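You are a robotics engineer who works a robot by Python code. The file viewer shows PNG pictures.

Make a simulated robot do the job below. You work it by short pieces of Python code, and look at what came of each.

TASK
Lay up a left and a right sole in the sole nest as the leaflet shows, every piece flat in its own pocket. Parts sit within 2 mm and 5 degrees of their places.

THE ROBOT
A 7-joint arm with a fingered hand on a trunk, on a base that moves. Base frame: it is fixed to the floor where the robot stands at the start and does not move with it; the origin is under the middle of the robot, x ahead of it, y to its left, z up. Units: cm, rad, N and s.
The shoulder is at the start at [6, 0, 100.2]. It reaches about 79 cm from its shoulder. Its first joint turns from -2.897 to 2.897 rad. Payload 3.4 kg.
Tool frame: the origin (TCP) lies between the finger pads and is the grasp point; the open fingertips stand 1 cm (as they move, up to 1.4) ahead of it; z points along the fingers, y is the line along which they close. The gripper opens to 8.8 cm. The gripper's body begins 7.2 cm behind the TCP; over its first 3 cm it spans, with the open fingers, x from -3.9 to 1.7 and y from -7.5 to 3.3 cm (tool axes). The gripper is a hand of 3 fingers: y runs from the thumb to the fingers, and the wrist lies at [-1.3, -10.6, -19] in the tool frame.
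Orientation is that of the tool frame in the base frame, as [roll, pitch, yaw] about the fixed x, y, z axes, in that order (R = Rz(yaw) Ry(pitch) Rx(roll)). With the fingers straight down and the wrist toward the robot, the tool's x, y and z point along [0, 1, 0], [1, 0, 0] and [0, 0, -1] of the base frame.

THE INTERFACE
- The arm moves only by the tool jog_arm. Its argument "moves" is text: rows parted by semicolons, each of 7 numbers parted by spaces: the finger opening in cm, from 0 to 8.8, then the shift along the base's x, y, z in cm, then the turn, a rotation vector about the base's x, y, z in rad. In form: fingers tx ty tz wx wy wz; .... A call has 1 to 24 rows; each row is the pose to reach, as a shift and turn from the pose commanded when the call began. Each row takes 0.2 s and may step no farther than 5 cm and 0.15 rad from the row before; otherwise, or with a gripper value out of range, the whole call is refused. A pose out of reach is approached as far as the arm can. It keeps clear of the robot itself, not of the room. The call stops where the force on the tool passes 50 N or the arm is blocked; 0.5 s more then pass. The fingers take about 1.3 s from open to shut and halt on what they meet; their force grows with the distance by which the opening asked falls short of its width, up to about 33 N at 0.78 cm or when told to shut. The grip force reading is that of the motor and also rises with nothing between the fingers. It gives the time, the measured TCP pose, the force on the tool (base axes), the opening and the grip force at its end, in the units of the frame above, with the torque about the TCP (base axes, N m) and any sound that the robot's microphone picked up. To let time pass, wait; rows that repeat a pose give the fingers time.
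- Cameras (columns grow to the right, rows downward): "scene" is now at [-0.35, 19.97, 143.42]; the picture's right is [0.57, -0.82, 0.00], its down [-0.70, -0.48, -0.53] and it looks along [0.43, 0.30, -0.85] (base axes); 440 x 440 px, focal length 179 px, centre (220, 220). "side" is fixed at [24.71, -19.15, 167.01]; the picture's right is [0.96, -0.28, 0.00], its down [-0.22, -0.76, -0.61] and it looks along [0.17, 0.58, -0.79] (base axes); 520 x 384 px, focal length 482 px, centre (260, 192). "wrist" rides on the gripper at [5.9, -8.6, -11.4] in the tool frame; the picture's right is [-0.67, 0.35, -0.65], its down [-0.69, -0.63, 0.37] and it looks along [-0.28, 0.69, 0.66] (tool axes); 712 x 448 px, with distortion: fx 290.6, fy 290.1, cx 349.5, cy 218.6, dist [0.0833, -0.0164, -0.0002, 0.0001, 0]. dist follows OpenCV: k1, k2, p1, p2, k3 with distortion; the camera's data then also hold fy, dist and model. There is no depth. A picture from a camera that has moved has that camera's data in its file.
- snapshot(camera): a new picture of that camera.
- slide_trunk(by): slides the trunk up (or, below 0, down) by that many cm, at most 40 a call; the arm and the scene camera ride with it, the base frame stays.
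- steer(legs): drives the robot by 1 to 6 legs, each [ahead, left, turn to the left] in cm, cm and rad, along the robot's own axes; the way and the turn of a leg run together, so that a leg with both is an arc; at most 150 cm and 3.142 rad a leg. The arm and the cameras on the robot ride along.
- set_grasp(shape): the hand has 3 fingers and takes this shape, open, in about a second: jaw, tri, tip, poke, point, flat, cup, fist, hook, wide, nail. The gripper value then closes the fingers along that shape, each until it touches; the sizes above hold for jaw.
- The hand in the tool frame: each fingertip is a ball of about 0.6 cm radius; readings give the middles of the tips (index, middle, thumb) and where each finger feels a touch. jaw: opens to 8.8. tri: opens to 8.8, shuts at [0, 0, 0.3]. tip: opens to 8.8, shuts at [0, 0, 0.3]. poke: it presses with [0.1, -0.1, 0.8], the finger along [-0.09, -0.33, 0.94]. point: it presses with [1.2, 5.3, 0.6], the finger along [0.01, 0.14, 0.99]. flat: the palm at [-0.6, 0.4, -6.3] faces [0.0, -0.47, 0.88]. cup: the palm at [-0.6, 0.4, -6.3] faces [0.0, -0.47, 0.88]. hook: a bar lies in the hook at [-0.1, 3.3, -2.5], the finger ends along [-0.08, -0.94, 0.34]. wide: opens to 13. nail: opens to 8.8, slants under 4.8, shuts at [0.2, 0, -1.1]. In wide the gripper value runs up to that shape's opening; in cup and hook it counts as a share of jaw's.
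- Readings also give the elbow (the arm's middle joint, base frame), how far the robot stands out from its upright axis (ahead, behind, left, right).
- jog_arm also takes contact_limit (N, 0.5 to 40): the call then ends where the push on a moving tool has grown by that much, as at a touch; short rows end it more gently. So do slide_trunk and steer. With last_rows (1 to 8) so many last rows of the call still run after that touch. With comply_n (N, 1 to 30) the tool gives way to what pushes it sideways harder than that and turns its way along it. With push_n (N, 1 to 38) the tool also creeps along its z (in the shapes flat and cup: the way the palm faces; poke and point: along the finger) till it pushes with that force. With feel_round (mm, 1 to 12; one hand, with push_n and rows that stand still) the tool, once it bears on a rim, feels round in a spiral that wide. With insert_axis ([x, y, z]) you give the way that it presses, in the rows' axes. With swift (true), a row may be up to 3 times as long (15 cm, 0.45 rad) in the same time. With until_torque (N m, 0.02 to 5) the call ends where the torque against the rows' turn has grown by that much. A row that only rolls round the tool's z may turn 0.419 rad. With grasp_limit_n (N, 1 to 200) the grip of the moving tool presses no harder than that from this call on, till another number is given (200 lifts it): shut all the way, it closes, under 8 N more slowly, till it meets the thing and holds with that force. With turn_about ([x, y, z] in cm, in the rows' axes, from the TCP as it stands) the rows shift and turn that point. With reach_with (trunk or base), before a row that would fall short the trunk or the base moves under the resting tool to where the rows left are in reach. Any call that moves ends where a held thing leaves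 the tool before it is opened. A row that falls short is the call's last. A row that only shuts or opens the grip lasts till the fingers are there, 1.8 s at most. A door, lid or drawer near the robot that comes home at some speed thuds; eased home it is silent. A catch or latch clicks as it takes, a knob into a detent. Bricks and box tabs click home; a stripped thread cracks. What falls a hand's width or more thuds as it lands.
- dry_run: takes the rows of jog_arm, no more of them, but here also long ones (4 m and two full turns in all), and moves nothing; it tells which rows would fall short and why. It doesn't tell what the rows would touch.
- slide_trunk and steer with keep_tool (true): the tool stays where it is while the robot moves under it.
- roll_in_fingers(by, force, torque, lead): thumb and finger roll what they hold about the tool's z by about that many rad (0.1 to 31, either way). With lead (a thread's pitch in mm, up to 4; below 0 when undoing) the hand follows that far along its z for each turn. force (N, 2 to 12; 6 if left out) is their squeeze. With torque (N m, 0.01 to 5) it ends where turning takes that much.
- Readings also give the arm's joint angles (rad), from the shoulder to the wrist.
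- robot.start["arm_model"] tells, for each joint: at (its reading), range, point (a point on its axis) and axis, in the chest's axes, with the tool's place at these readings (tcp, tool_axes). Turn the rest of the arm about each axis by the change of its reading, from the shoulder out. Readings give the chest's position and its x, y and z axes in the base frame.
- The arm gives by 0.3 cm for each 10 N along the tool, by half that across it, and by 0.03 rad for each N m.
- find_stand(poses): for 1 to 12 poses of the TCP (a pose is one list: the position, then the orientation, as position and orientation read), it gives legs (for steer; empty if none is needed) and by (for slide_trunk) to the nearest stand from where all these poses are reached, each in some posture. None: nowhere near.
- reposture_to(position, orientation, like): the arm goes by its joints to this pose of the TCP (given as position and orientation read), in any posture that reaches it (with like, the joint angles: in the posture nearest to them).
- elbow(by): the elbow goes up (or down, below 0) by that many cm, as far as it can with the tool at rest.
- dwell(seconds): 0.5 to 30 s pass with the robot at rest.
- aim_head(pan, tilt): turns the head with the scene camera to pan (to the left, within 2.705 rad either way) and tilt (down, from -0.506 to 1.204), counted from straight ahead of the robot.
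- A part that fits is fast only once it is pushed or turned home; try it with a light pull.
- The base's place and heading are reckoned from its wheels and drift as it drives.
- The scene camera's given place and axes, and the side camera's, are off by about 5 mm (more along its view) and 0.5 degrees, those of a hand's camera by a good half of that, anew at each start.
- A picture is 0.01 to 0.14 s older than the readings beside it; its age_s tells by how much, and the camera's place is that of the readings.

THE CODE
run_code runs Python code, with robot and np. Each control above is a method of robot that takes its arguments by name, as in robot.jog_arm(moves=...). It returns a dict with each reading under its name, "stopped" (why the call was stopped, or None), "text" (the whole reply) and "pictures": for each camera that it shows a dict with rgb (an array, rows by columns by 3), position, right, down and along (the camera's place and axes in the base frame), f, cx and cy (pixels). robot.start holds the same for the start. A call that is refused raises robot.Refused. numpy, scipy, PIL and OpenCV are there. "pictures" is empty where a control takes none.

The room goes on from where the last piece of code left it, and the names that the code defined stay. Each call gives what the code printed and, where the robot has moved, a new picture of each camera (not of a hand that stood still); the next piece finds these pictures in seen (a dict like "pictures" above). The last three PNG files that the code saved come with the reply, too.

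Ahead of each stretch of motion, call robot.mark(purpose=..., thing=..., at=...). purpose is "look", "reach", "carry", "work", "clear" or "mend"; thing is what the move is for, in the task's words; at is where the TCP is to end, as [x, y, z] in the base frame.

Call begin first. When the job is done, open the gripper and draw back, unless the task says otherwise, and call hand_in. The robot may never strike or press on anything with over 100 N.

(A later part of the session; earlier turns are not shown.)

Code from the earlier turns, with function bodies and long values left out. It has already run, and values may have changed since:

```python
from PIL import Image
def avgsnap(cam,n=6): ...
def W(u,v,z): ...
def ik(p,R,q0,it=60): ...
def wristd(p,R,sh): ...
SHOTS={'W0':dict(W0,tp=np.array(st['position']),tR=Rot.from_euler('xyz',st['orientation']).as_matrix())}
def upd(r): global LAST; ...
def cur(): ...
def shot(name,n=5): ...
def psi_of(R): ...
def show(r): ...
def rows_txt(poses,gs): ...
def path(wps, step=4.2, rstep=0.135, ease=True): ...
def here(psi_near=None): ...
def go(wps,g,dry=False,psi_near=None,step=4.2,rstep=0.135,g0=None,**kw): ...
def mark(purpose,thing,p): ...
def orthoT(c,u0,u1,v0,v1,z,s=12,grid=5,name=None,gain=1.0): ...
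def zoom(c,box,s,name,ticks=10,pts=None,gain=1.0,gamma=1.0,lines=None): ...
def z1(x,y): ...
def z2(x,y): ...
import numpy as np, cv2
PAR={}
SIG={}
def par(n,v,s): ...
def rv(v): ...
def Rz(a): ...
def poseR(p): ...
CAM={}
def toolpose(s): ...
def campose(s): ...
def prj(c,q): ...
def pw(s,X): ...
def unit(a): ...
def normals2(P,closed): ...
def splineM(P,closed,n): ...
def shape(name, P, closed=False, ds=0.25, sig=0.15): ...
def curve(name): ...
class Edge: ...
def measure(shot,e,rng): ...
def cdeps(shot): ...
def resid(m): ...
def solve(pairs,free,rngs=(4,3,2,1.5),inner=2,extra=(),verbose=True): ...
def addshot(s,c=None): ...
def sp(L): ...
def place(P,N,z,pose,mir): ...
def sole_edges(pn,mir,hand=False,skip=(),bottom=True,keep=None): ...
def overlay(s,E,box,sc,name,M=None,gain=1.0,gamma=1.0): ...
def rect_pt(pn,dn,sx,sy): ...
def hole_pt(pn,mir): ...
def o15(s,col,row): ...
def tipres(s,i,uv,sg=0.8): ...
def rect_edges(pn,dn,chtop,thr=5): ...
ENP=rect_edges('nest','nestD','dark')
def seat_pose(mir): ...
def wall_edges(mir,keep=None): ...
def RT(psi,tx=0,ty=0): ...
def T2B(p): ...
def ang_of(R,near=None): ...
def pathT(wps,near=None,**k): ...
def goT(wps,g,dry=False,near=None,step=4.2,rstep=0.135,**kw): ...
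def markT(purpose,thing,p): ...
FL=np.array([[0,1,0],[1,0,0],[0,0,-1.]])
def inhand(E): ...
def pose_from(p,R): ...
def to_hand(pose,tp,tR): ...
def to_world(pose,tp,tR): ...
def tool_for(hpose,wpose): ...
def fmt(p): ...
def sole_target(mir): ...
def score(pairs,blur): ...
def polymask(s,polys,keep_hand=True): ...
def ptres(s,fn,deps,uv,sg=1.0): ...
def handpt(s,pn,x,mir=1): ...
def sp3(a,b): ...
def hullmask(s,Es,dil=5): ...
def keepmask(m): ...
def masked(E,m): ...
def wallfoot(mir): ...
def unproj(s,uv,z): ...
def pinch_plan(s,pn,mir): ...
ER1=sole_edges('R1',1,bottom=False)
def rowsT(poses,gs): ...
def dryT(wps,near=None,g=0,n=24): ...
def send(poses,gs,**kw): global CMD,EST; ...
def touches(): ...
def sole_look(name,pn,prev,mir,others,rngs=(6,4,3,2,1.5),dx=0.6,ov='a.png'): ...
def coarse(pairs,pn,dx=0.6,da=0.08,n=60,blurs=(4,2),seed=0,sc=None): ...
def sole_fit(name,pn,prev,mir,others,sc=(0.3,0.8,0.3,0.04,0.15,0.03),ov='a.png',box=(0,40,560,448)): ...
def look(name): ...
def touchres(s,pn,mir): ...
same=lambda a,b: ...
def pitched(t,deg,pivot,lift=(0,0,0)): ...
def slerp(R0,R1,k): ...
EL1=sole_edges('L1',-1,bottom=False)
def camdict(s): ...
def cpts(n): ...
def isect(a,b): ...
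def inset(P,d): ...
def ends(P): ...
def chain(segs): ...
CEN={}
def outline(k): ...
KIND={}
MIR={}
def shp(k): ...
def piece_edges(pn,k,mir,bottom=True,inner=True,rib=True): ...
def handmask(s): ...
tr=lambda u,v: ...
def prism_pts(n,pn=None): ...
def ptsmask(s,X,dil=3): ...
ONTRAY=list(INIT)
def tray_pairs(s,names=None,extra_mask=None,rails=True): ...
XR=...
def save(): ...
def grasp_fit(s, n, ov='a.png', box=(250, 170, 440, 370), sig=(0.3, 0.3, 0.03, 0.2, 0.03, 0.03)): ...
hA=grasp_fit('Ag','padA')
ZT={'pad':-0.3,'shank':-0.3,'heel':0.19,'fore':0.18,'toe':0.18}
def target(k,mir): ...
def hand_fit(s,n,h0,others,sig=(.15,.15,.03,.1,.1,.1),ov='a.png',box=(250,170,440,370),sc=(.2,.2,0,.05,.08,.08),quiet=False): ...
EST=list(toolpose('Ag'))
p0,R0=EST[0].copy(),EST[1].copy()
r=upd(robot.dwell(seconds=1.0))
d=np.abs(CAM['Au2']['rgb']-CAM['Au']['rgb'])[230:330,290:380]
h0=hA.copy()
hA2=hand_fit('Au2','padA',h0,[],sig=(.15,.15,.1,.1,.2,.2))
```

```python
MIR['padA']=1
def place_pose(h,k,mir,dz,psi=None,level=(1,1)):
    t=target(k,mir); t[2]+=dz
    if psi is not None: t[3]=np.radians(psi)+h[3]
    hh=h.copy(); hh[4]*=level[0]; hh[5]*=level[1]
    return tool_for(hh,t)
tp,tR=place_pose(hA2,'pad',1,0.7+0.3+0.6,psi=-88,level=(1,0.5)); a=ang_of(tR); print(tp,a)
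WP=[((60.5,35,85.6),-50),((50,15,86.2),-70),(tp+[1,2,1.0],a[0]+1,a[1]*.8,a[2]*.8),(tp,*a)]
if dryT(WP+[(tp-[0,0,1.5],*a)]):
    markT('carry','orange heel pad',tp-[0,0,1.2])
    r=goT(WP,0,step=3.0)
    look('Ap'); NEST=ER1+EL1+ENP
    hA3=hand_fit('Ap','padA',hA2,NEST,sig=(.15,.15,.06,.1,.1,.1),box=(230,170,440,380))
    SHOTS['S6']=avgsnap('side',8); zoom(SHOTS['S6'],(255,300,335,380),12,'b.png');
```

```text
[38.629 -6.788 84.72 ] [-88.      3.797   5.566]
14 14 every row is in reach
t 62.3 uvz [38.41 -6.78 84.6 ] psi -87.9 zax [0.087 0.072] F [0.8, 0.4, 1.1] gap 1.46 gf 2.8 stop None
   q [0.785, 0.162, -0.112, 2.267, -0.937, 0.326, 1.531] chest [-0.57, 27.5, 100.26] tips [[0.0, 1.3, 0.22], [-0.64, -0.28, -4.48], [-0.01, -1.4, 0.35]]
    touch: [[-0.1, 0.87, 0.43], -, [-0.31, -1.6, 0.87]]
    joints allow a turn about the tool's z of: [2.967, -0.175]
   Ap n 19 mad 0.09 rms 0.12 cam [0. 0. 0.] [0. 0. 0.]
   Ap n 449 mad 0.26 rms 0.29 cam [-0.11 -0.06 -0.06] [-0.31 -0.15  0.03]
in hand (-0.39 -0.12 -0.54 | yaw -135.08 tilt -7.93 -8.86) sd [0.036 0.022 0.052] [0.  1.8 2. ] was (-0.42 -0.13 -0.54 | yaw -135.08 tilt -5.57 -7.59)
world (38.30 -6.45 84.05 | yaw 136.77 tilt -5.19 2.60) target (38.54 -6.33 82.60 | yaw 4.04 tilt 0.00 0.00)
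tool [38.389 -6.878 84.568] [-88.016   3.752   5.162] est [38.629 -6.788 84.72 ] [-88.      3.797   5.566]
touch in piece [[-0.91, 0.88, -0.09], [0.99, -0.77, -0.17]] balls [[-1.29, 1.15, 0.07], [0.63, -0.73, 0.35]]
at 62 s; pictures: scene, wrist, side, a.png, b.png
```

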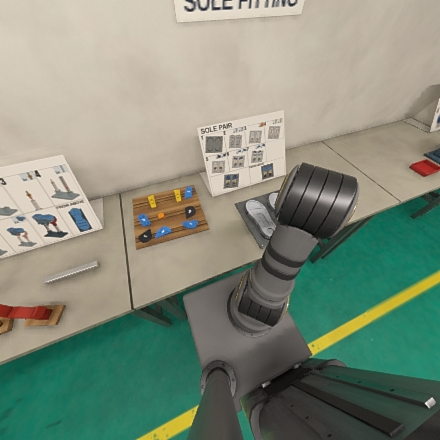

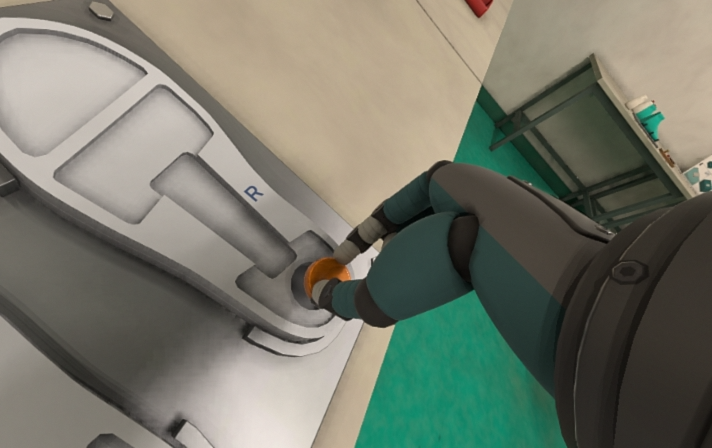

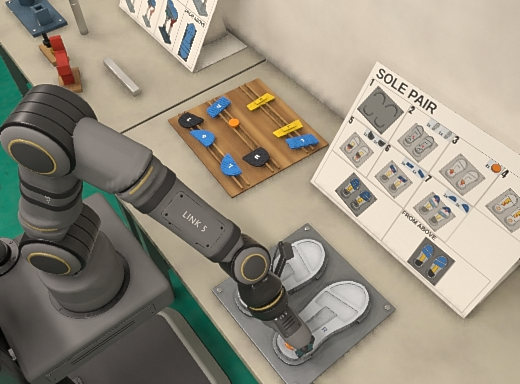

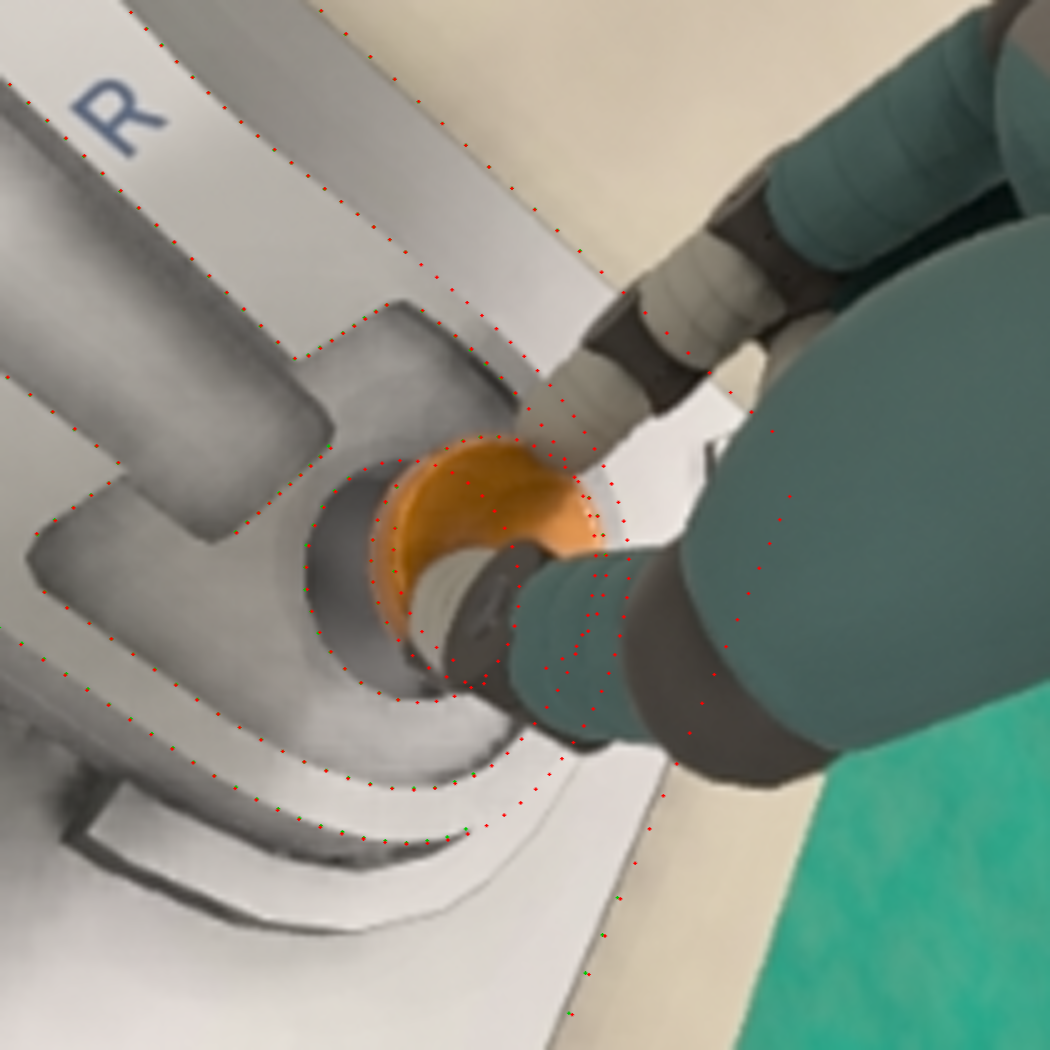

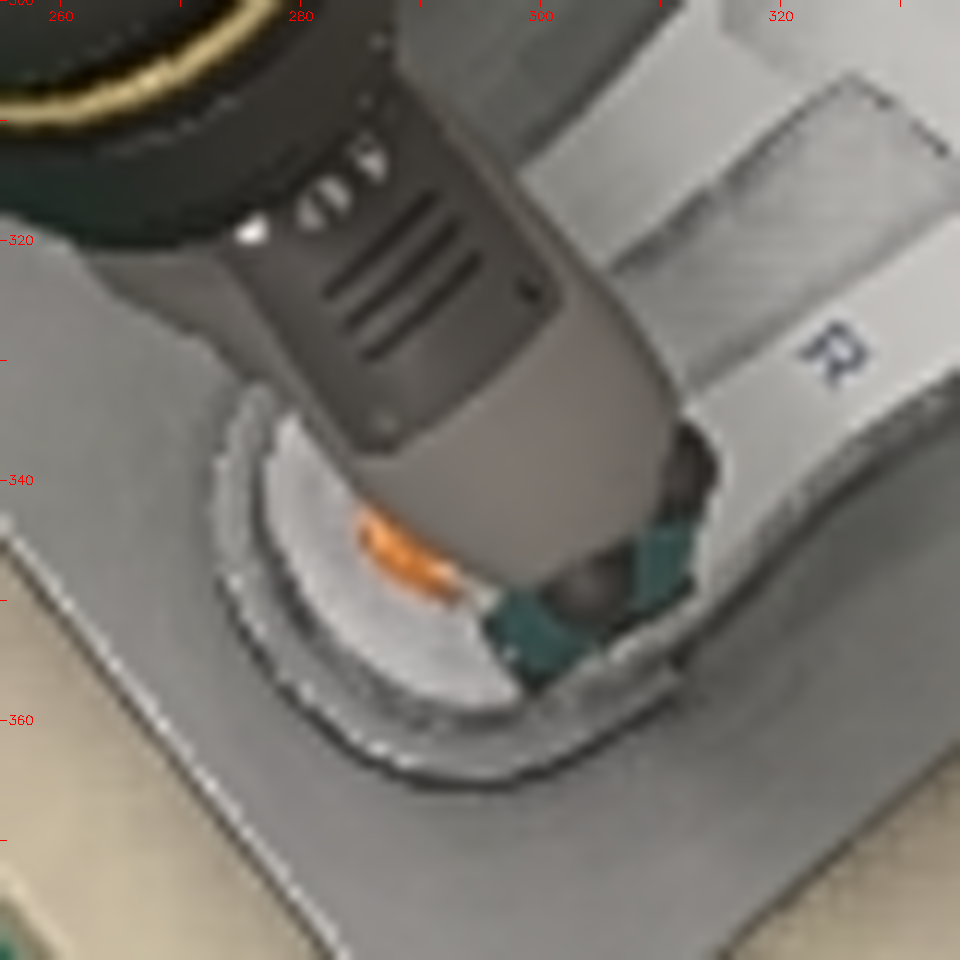

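```python
def bottom_center(w,k): return w[:3]-poseR(w)[:,2]*PAR['T_'+k][0]
PAR['cam_Ap'][:]=0
hA3=hand_fit('Ap','padA',hA2,ER1,sig=(.15,.15,.06,.1,.1,.1),ov=None)
EST=list(toolpose('Ap')); p0,R0=EST[0].copy(),EST[1].copy()
w=to_world(hA3,p0,R0); d=target('pad',1)[:3]+[0,0,0.27]-bottom_center(w,'pad'); print(d)
r=send([(p0+d*[0.7,0.7,0.3],R0),(p0+d*[1,1,0.75],R0),(p0+d,R0)],0); show(r)
look('Ap2'); hA4=hand_fit('Ap2','padA',hA3,ER1,sig=(.15,.15,.06,.1,.1,.1),box=(260,210,400,350))
print('bottom centre',bottom_center(to_world(hA4,*toolpose('Ap2')),'pad'))
```

```text
Ap n 19 mad 0.09 rms 0.12 cam [0. 0. 0.] [0. 0. 0.]
   Ap n 365 mad 0.13 rms 0.18 cam [-0.11 -0.04 -0.  ] [-0.05  0.01 -0.05]
in hand (-0.39 -0.12 -0.54 | yaw -135.08 tilt -7.93 -8.86) sd [0.036 0.022 0.052] [0.  1.8 2. ] was (-0.42 -0.13 -0.54 | yaw -135.08 tilt -5.57 -7.59)
world (38.30 -6.43 84.11 | yaw 136.70 tilt -4.92 2.76) target (38.54 -6.33 82.60 | yaw 4.04 tilt 0.00 0.00)
tool [38.386 -6.856 84.627] [-88.112   4.021   5.014] est [38.629 -6.788 84.72 ] [-88.      3.797   5.566]
touch in piece [[-0.91, 0.88, -0.09], [0.99, -0.77, -0.17]] balls [[-1.29, 1.15, 0.07], [0.63, -0.73, 0.35]]
[ 0.271  0.147 -0.63 ]
t 63.1 uvz [38.94 -6.65 84.11] psi -87.9 zax [0.087 0.073] F [-0.7, 0.0, 0.0] gap 1.46 gf 2.9 stop None
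   q [0.768, 0.182, -0.117, 2.262, -0.967, 0.323, 1.574] chest [-0.56, 27.5, 100.26] tips [[0.0, 1.3, 0.22], [-0.64, -0.28, -4.48], [-0.01, -1.4, 0.35]]
    touch: [[-0.04, 0.86, 0.46], -, [-0.34, -1.61, 0.87]]
    joints allow a turn about the tool's z of: [2.967, -0.349]
   Ap2 n 19 mad 0.12 rms 0.37 cam [0. 0. 0.] [0. 0. 0.]
   Ap2 n 355 mad 0.16 rms 0.20 cam [-0.16  0.05  0.06] [-0.03  0.1  -0.06]
in hand (-0.38 -0.12 -0.56 | yaw -135.08 tilt -9.39 -8.70) sd [0.038 0.022 0.052] [0.  2.  2.1] was (-0.39 -0.12 -0.54 | yaw -135.08 tilt -7.93 -8.86)
world (38.65 -6.34 83.63 | yaw 136.71 tilt -4.83 4.21) target (38.54 -6.33 82.60 | yaw 4.04 tilt 0.00 0.00)
tool [38.743 -6.755 84.177] [-88.157   3.997   5.029] est [38.657 -6.709 83.997] [-88.112   4.021   5.014]
touch in piece [[-0.94, 0.82, -0.07], [1.02, -0.77, -0.15]] balls [[-1.28, 1.15, 0.1], [0.64, -0.73, 0.38]]
bottom centre [38.609 -6.389 83.024]
at 63 s; pictures: scene, wrist, side, a.png
```

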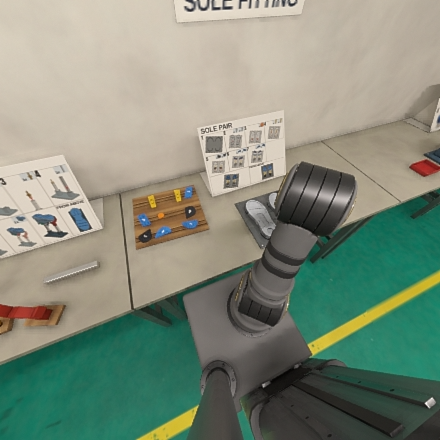

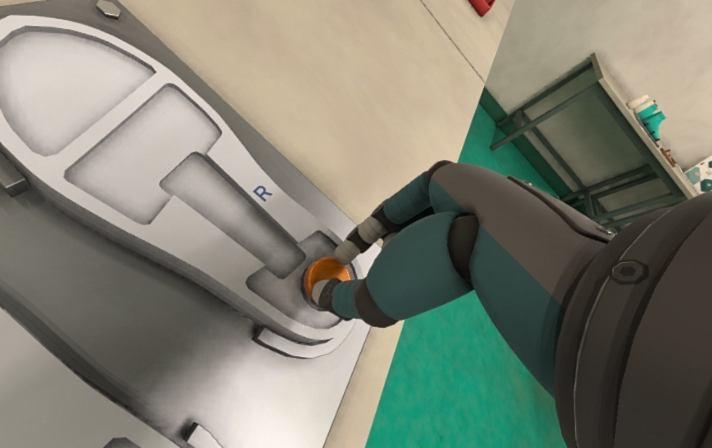

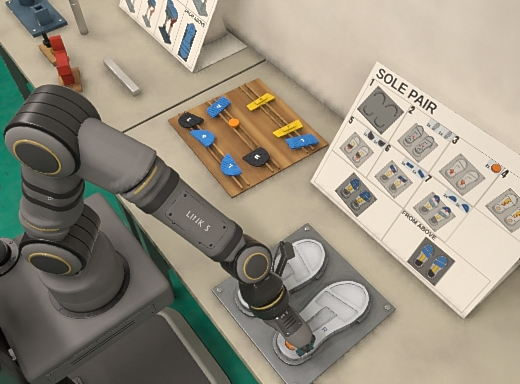

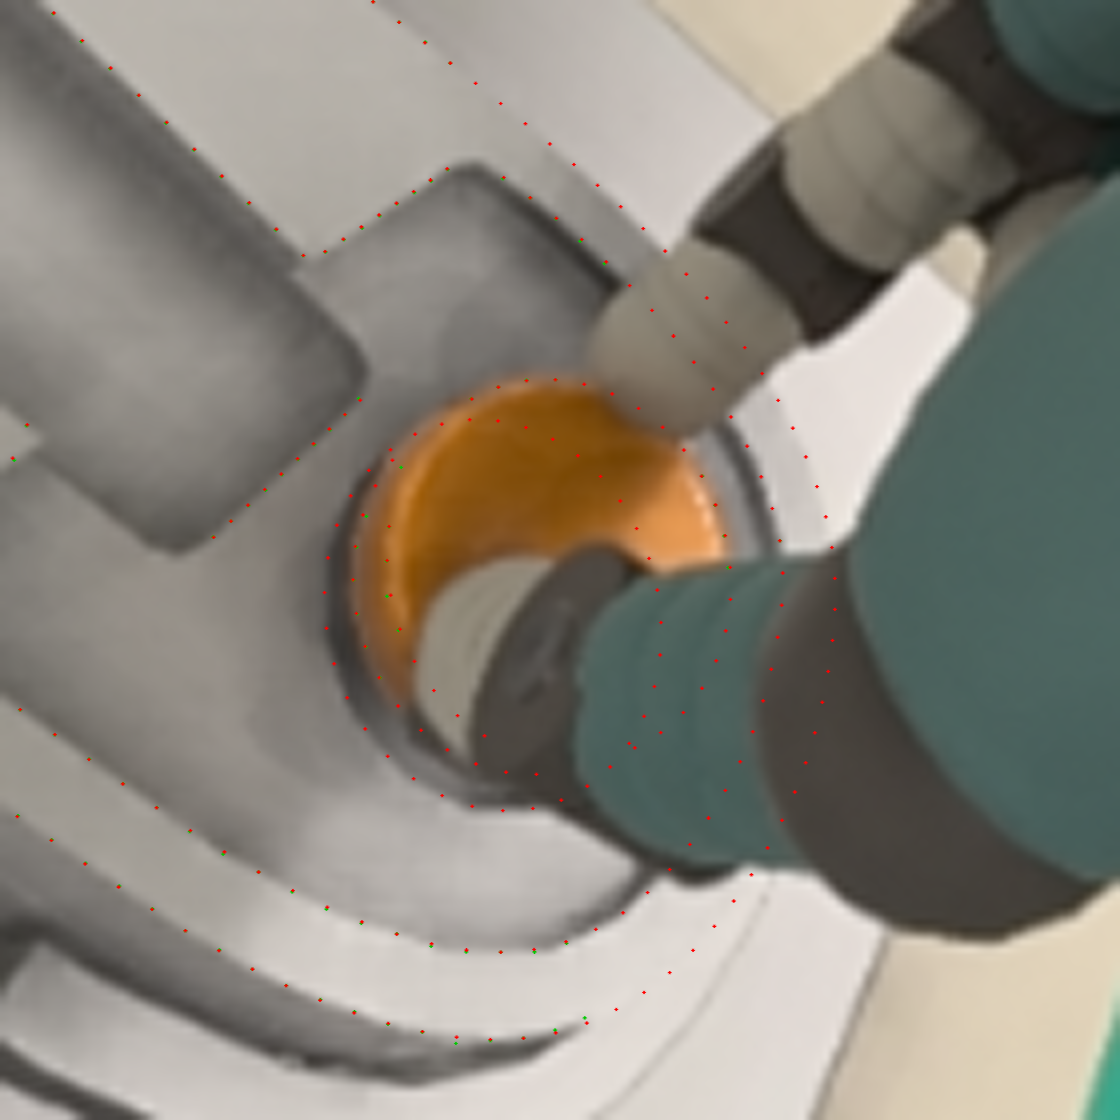

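```python
EST=list(toolpose('Ap2')); p0,R0=EST[0].copy(),EST[1].copy()
w=to_world(hA4,p0,R0); d=target('pad',1)[:3]+[0,0,-0.26]-bottom_center(w,'pad'); print(d)
r=send([(p0+d*[0.8,0.8,0.35],R0),(p0+d*[1,1,0.7],R0),(p0+d,R0)],0,contact_limit=3); show(r)
look('Ap3'); hA5=hand_fit('Ap3','padA',hA4,ER1,sig=(.15,.15,.06,.1,.1,.1),box=(260,210,400,350))
print('bottom centre',bottom_center(to_world(hA5,*toolpose('Ap3')),'pad'))
```

```text
[-0.071  0.055 -0.684]
t 63.9 uvz [38.74 -6.59 83.59] psi -87.9 zax [0.088 0.074] F [0.0, -0.8, 1.7] gap 1.47 gf 3.3 stop None
   q [0.75, 0.195, -0.134, 2.271, -1.018, 0.307, 1.632] chest [-0.58, 27.5, 100.26] tips [[0.0, 1.3, 0.22], [-0.64, -0.28, -4.48], [-0.01, -1.4, 0.35]]
    touch: [[0.1, 1.11, 0.67], -, [-0.32, -1.56, 1.04]]
    joints allow a turn about the tool's z of: [2.967, -0.349]
   Ap3 n 14 mad 0.28 rms 0.99 cam [0. 0. 0.] [0. 0. 0.]
   Ap3 n 347 mad 0.16 rms 0.20 cam [-0.02  0.02  0.06] [-0.09  0.07  0.03]
in hand (-0.29 -0.19 -0.58 | yaw -135.08 tilt -7.45 -3.10) sd [0.048 0.027 0.056] [0.  2.  2.5] was (-0.38 -0.12 -0.56 | yaw -135.08 tilt -9.39 -8.70)
world (38.55 -6.31 83.03 | yaw 136.97 tilt 0.80 2.39) target (38.54 -6.33 82.60 | yaw 4.04 tilt 0.00 0.00)
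tool [38.697 -6.634 83.601] [-88.076   3.982   5.087] est [38.672 -6.7   83.493] [-88.157   3.997   5.029]
touch in piece [[-1.2, 0.77, -0.13], [0.97, -0.86, -0.41]] balls [[-1.24, 1.03, 0.29], [0.68, -0.88, 0.31]]
bottom centre [38.524 -6.301 82.417]
at 64 s; pictures: scene, wrist, side, a.png
```

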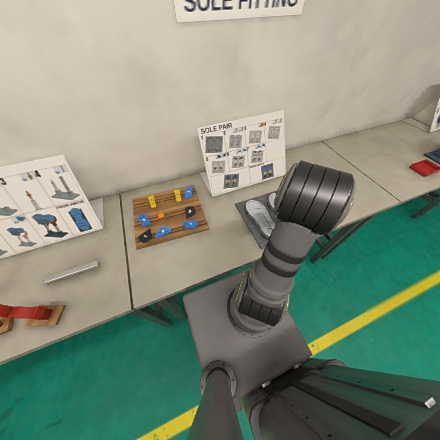

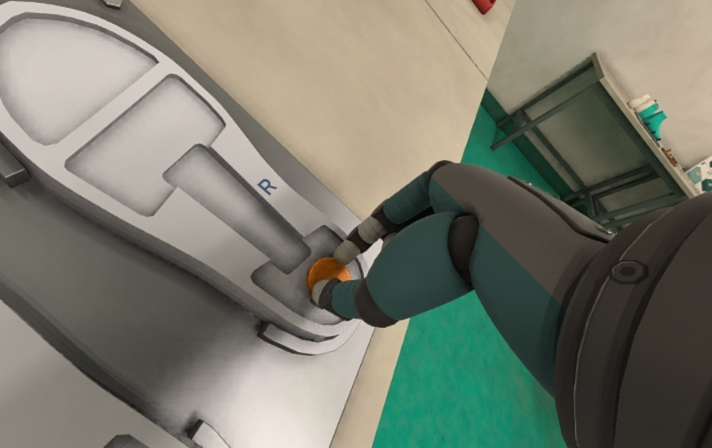

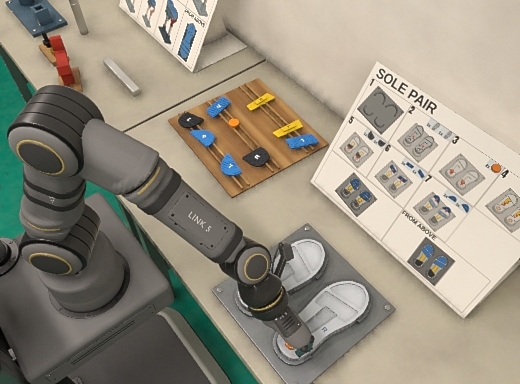

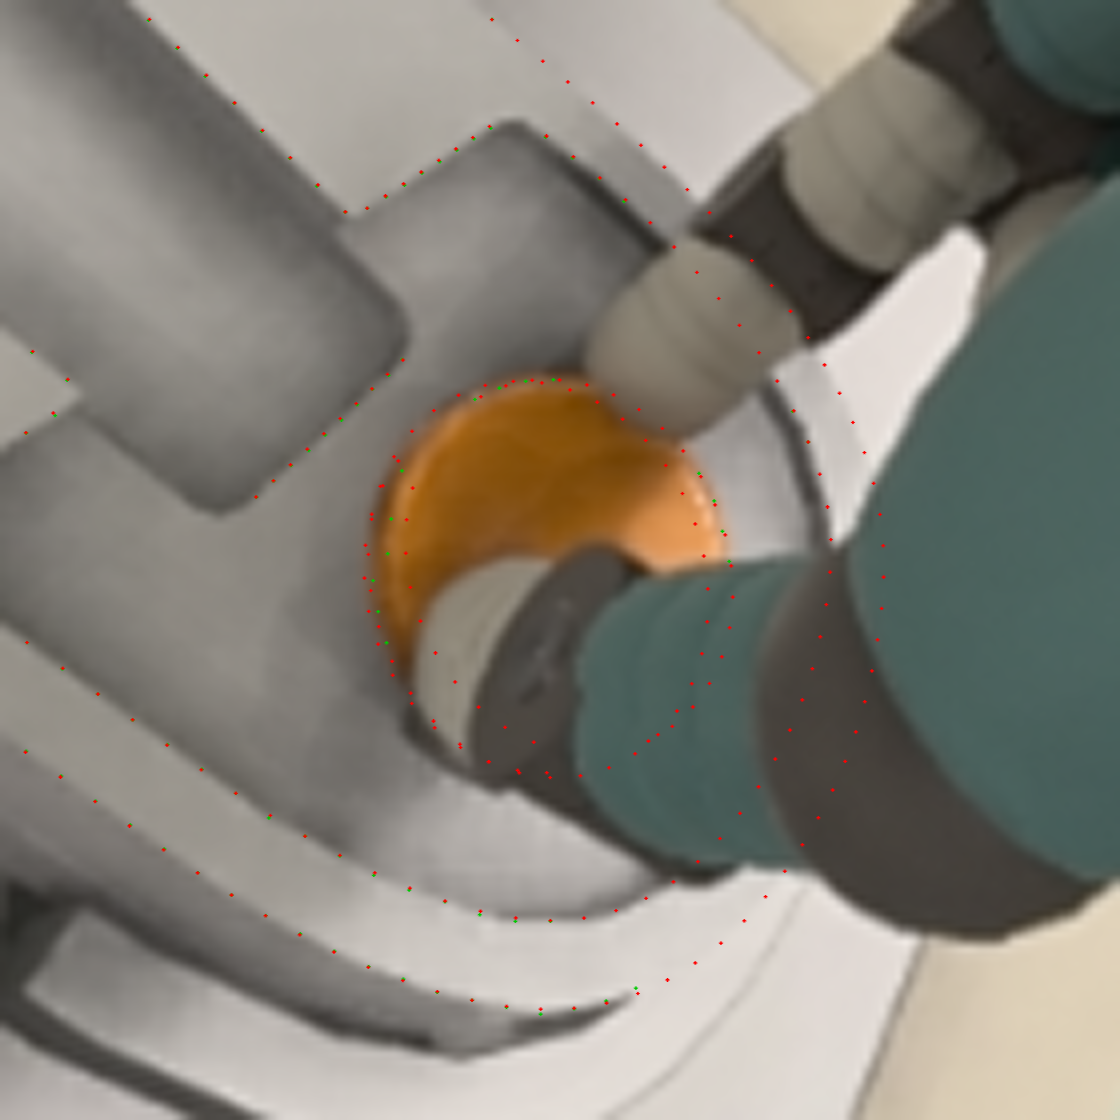

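```python
EST=list(toolpose('Ap3')); p0,R0=EST[0].copy(),EST[1].copy()
e=np.array([40.5,-4.5,87.5])
markT('clear','orange heel pad',e)
r=send([(p0,R0),(p0+[0,0,0.15],R0),(p0+[0,0,0.8],R0),(p0+[0.3,0.3,2.2],slerp(R0,RT(-85),0.4)),(e+[-0.5,-0.5,-0.4],slerp(R0,RT(-85),0.8)),(e,RT(-85))],[2.2,2.3,2.6,3.5,4,4]); show(r)
ONTRAY.remove('padA')
markT('reach','second orange heel pad',PAR['padB'][:3])
r=upd(robot.set_grasp(shape='nail')); show(r)
look('N2'); solve([('N2',e) for e in ER1],['cam_N2'],rngs=(5,3,2,1.5))
def seat_fit(s,n,box=None,ov='a.png',side=None,sig=(.15,.15,.15,.05,.1,.1)):
    k=KIND[n]; mir=MIR[n]; t=target(k,mir); pn=n+'_s'; par(pn,t,sig)
    if k=='pad': SIG[pn][3]=1e-4
    E=piece_edges(pn,k,mir,bottom=False,inner=k in('heel','fore','toe'))
    if k in('pad','shank'):
        for e in E:
            if ':top' in e.name: e.vis='all' if k=='shank' else 'back'
    Pe=[(x,e) for x in ([s]+([side] if side else [])) for e in E]; coarse(Pe,pn,sc=(.2,.2,0,.03*(k!='pad'),0,0),n=20,blurs=(2,1))
    M,sd=solve(Pe,[pn],rngs=(3,2,1.5)); d=PAR[pn]-t; print(n,'off target',fmt(d),'sd',sd[pn][:3],np.degrees(sd[pn][3:]).round(1))
    if ov:
        uv=pw(s,prism_pts(n,pn)); lo=np.maximum(uv.min(0)-25,0).astype(int); hi=np.minimum(uv.max(0)+25,[712,448]).astype(int); sc=int(min(12,700//max(hi-lo)))
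        a=overlay(s,E,(*lo,*hi),sc,None,M,gamma=0.8); b=zoom(CAM[s],(*lo,*hi),sc,None,ticks=0,gamma=0.8); Image.fromarray(np.hstack([a,b])).save(ov)
seat_fit('N2','padA')
```

```text
t 66.6 uvz [40.65 -4.35 87.34] psi -84.9 zax [ 0.006 -0.004] F [0.5, 0.0, 0.2] gap 3.84 gf 0.1 stop None
   q [0.665, 0.087, -0.068, 2.272, -1.021, 0.501, 1.614] chest [-0.57, 27.51, 100.26] tips [[-0.05, 2.57, 0.42], [-0.74, -0.3, -3.99], [0.03, -2.68, 0.32]]
    joints allow a turn about the tool's z of: [2.967, -0.349]
t 67.5 uvz [40.65 -4.36 87.34] psi -84.9 zax [ 0.006 -0.004] F [-0.9, -0.5, -0.4] gap 8.69 gf 0.0 stop None
   q [0.665, 0.087, -0.068, 2.271, -1.019, 0.501, 1.614] chest [-0.57, 27.51, 100.26] tips [[-0.02, 4.88, 0.2], [-0.74, -0.3, -3.99], [0.03, -4.98, 0.01]]
   N2 n 440 mad 0.13 rms 0.16 cam [-0.07 -0.02  0.08] [-0.02  0.04 -0.08]
   N2 n 19 mad 0.06 rms 0.06 cam [-0.07 -0.02  0.08] [-0.02  0.04 -0.08]
padA off target (0.00 0.04 -0.02 | yaw -0.00 tilt 0.78 -0.47) sd [0.058 0.084 0.094] [0.  2.3 2. ]
at 68 s; pictures: scene, wrist, side, a.png
```

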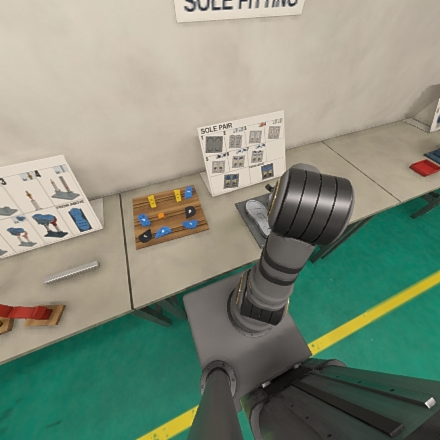

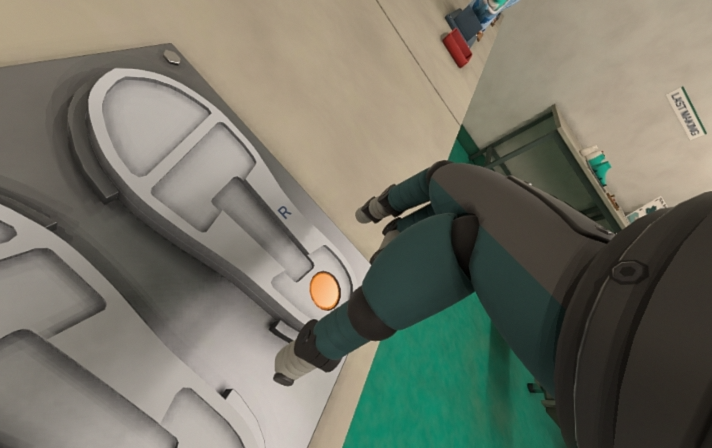

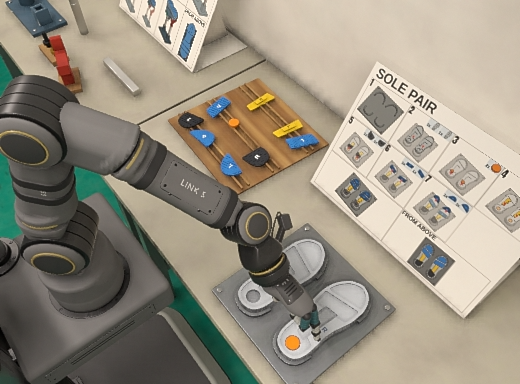

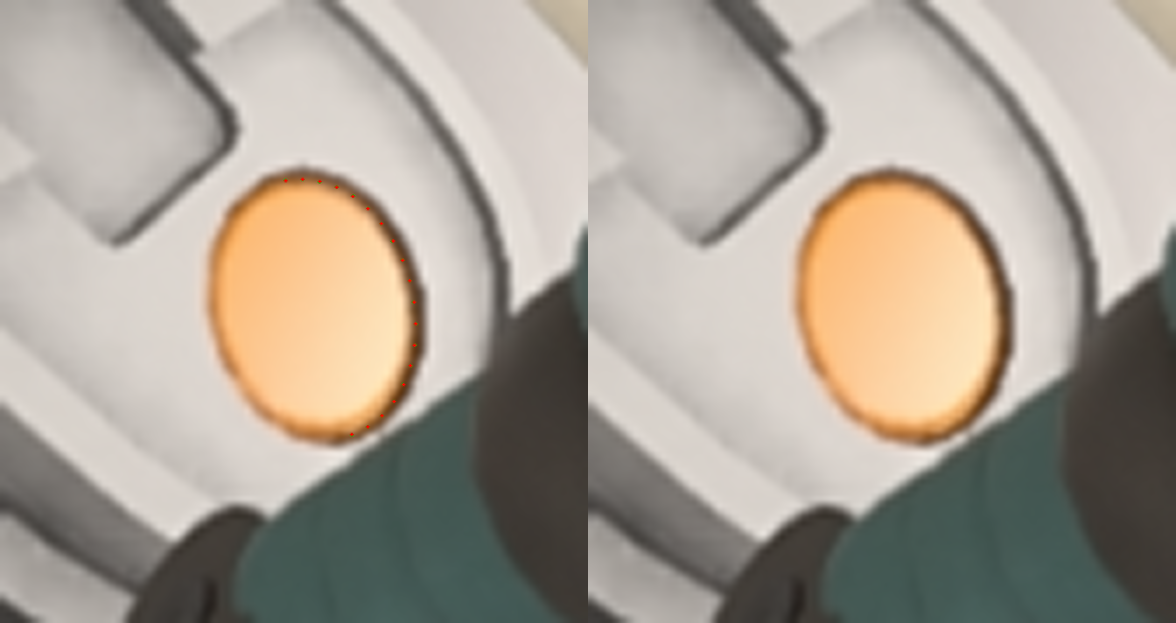

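```python
EST=list(toolpose('N2'))
h=PAR['padB'][:3]+[0,0,1.8]; WP=[((50,14,88.5),-55),(h+[-1,-3,2.8],-6),(h+[0,0,1.0],0),(h,0)]
if dryT(WP+[(h-[0,0,2.5],0),(h+[0,0,2],0),((50,22,86),50),((38.5,5,85),88),((38.5,5,82.5),88)]):
    r=goT(WP,3.7)
    look('Bh'); PBh=tray_pairs('Bh'); M,sd=solve(PBh,['cam_Bh'],rngs=(4,3,2,1.5))
    print('tool',toolpose('Bh')[0],ang_of(toolpose('Bh')[1]),'est',EST[0])
    tp,tR=toolpose('Bh'); zoom(CAM['Bh'],(270,190,430,350),7,'a.png',gamma=0.7,pts=[(pw('Bh',CAM['Bh']['tips']@tR.T+tp),(255,0,0))])
    SHOTS['S7']=avgsnap('side',8); zoom(SHOTS['S7'],(200,80,270,150),14,'b.png',gamma=0.8);
```

```text
29 24 every row is in reach
t 71.9 uvz [63.04 45.   83.83] psi -0.3 zax [-0.006 -0.003] F [-1.2, 0.4, -0.8] gap 3.77 gf 0.0 stop None
   q [-0.003, 0.567, 0.527, 1.799, -1.237, 0.534, 1.412] chest [-0.6, 27.59, 100.05] tips [[0.07, 2.37, -0.97], [-0.76, -0.29, -3.97], [0.16, -2.49, -1.08]]
    joints allow a turn about the tool's z of: [1.745, -2.269]
   Bh n 689 mad 0.32 rms 0.46 cam [ 0.04 -0.04 -0.  ] [ 0.08  0.01 -0.05]
tool [63.159 44.886 83.837] [-0.348  0.347 -0.069] est [63.119 44.975 83.88 ]
at 72 s; pictures: scene, wrist, side, a.png, b.png
```

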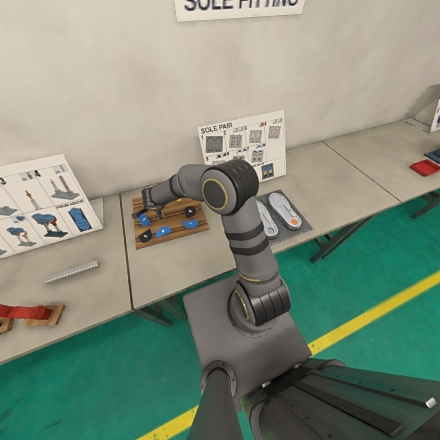

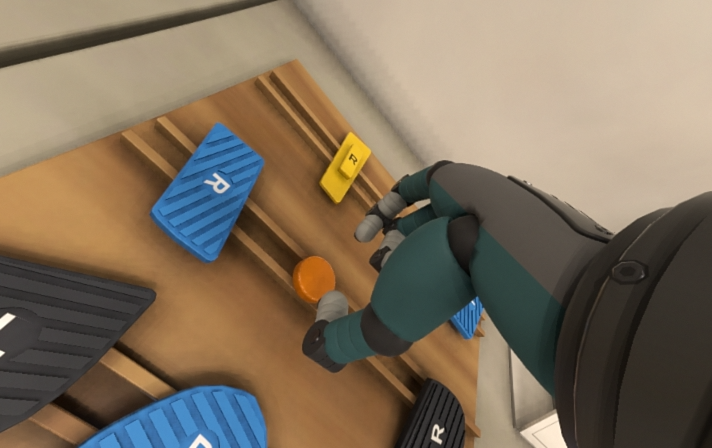

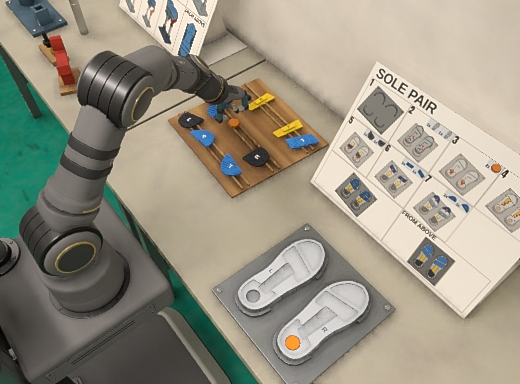

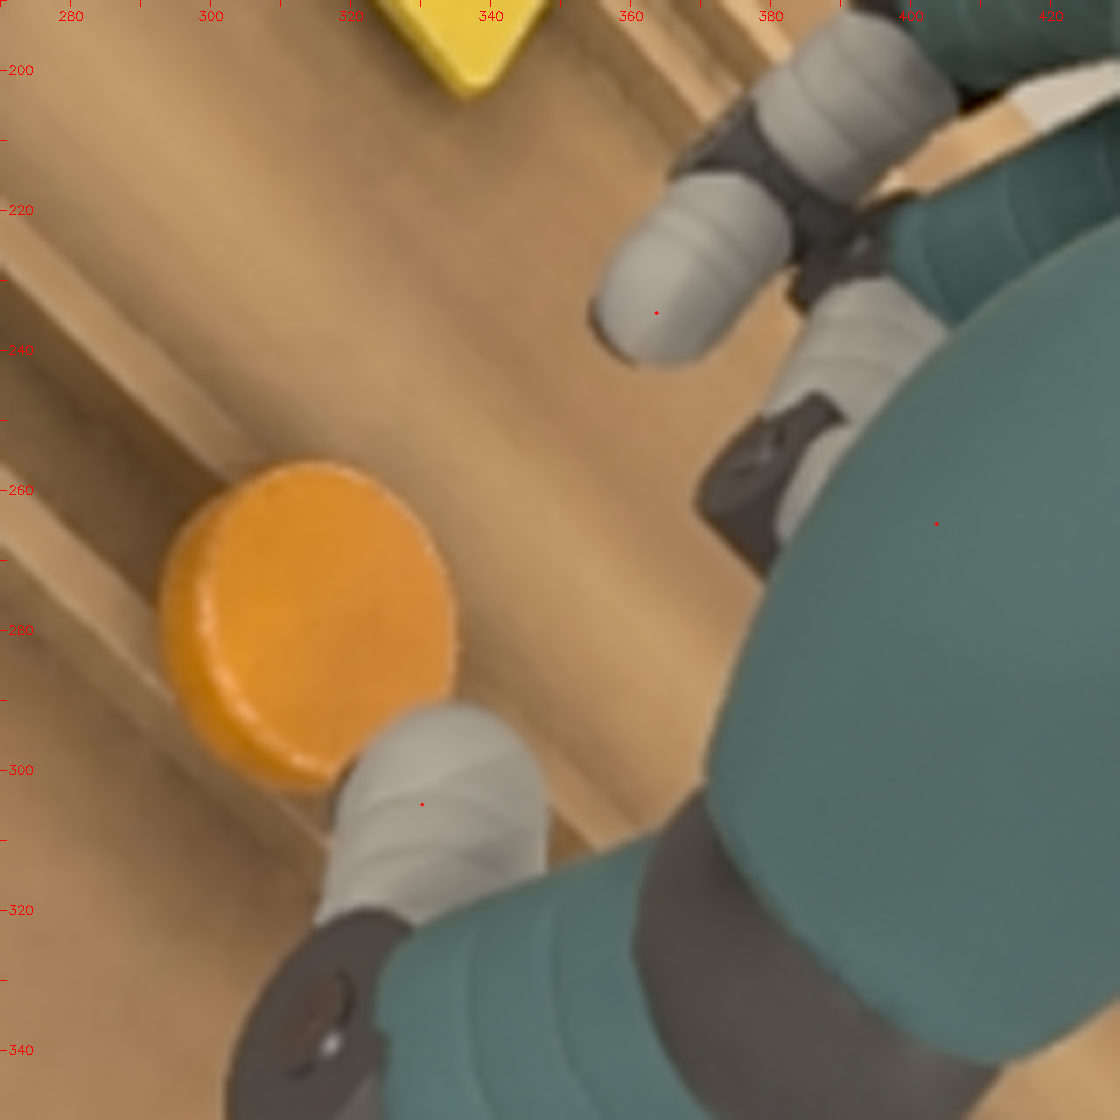

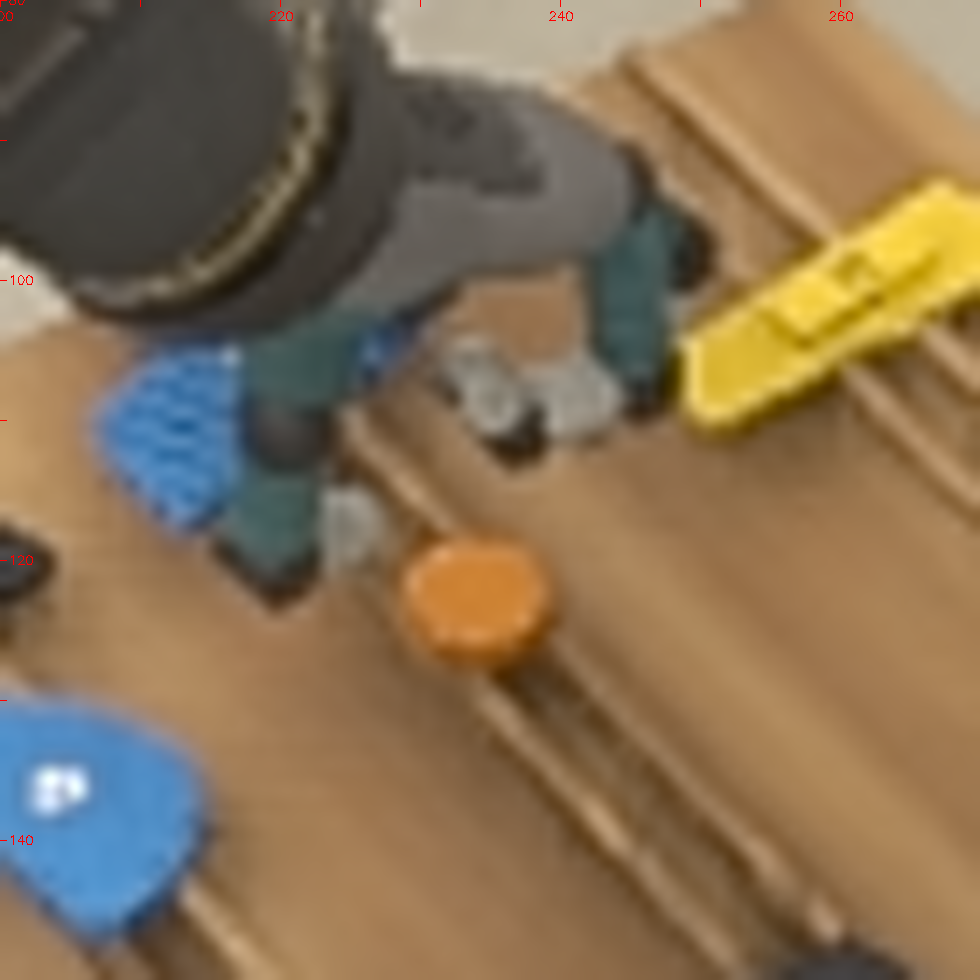

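```python
pn='padB'; M,sd=solve([p for p in PBh if p[1].name.startswith('padB')],['padB'],rngs=(2,1.5),extra=XR,verbose=False); print(fmt(PAR['padB']))
EST=list(toolpose('Bh')); R=RT(0); g=np.r_[PAR['padB'][:2],81.22]-R@np.array([0.13,-0.05,0])
markT('reach','second orange heel pad',g)
r=send([(g+[0,0,1.5],R),(g+[0,0,0.5],R),(g,R),(g,R),(g,R),(g,R)],[3.7]*3+[0]*3,grasp_limit_n=5); show(r)
look('Bg')
def handmask(s):
    c=CAM[s]; m=np.zeros((448,712),np.uint8)
    cv2.fillPoly(m,[np.array([(712,185),(640,205),(590,218),(560,198),(510,170),(445,155),(425,162),(420,190),(440,212),(405,222),(380,232),(364,258),(364,290),(385,345),(425,335),(478,296),(500,338),(556,400),(560,448),(712,448)],np.int32)],1)
    p,R=toolpose(s); t=pw(s,c['tips']@R.T+p)
    def cap(a,b,ra,rb):
        for k in np.linspace(0,1,30): cv2.circle(m,tuple(np.round(np.array(a)*(1-k)+np.array(b)*k).astype(int)),int(round(ra*(1-k)+rb*k)),1,-1)
    if c['tips'][2][2]<-0.5:
        k=t[2]+[-4,38]; cap(t[2]+[2,0],k,18,26); cap(k,(385,325),26,32); cap((385,325),(420,262),32,46); k=t[0]+[24,-28]
    else:
        k=t[2]+[14,8]; cap(t[2],k,16,23); cap(k,(372,320),23,31); cap((372,320),(420,262),31,46); k=t[0]*0.45+np.array([400,195])*0.55+[-2,-2]
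    cap(t[0],k,13,17); cap(k,(440,185),17,26)
    if c['tips'][1][2]>-1: cap(t[1],(445,205),14,22)
    return m>0
CAM['Bg']['mask']=handmask('Bg')
hB=grasp_fit('Bg','padB')
```

```text
(63.17 44.95 82.01 | yaw -180.00 tilt 0.00 0.00)
t 74.6 uvz [63.18 44.87 81.48] psi 0.2 zax [0.003 0.001] F [-0.7, 0.2, 4.3] gap 1.86 gf 5.0 stop None
   q [-0.054, 0.611, 0.459, 1.813, -1.36, 0.482, 1.539] chest [-0.63, 27.57, 100.05] tips [[0.21, 1.57, -1.01], [-0.67, -0.36, -4.48], [0.19, -1.87, -1.1]]
    mean force: [-0.85, -0.27, 2.48]
    touch: [[-0.03, 1.14, -0.46], -, [0.23, -1.42, -0.59]]
    joints allow a turn about the tool's z of: [1.745, -2.269]
   Bg n 608 mad 0.39 rms 0.50 cam [0.05 0.02 0.03] [ 0.05 -0.12  0.02]
[-25.7 -25.7 -25.7]
   Bg n 30 mad 0.18 rms 0.25 cam [0.05 0.02 0.03] [ 0.05 -0.12  0.02]
piece (63.10 44.93 82.01 | yaw -180.00 tilt -0.80 1.07) [0.024 0.014 0.027 0.    0.012 0.012] was (63.17 44.95 82.01 | yaw -180.00 tilt 0.00 0.00)
tool [63.212 44.84  81.418] [ 0.191 -0.334  0.134] est [63.224 44.818 81.22 ] [-0.  0.  0.]
in hand (-0.11 0.10 0.60 | yaw 179.81 tilt -0.93 1.41)
touch in piece [[-1.26, 0.12, -0.11], [1.31, -0.13, -0.04]] balls [[-1.67, -0.11, 0.46], [1.77, -0.08, 0.46]]
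at 75 s; pictures: scene, wrist, side, a.png
```

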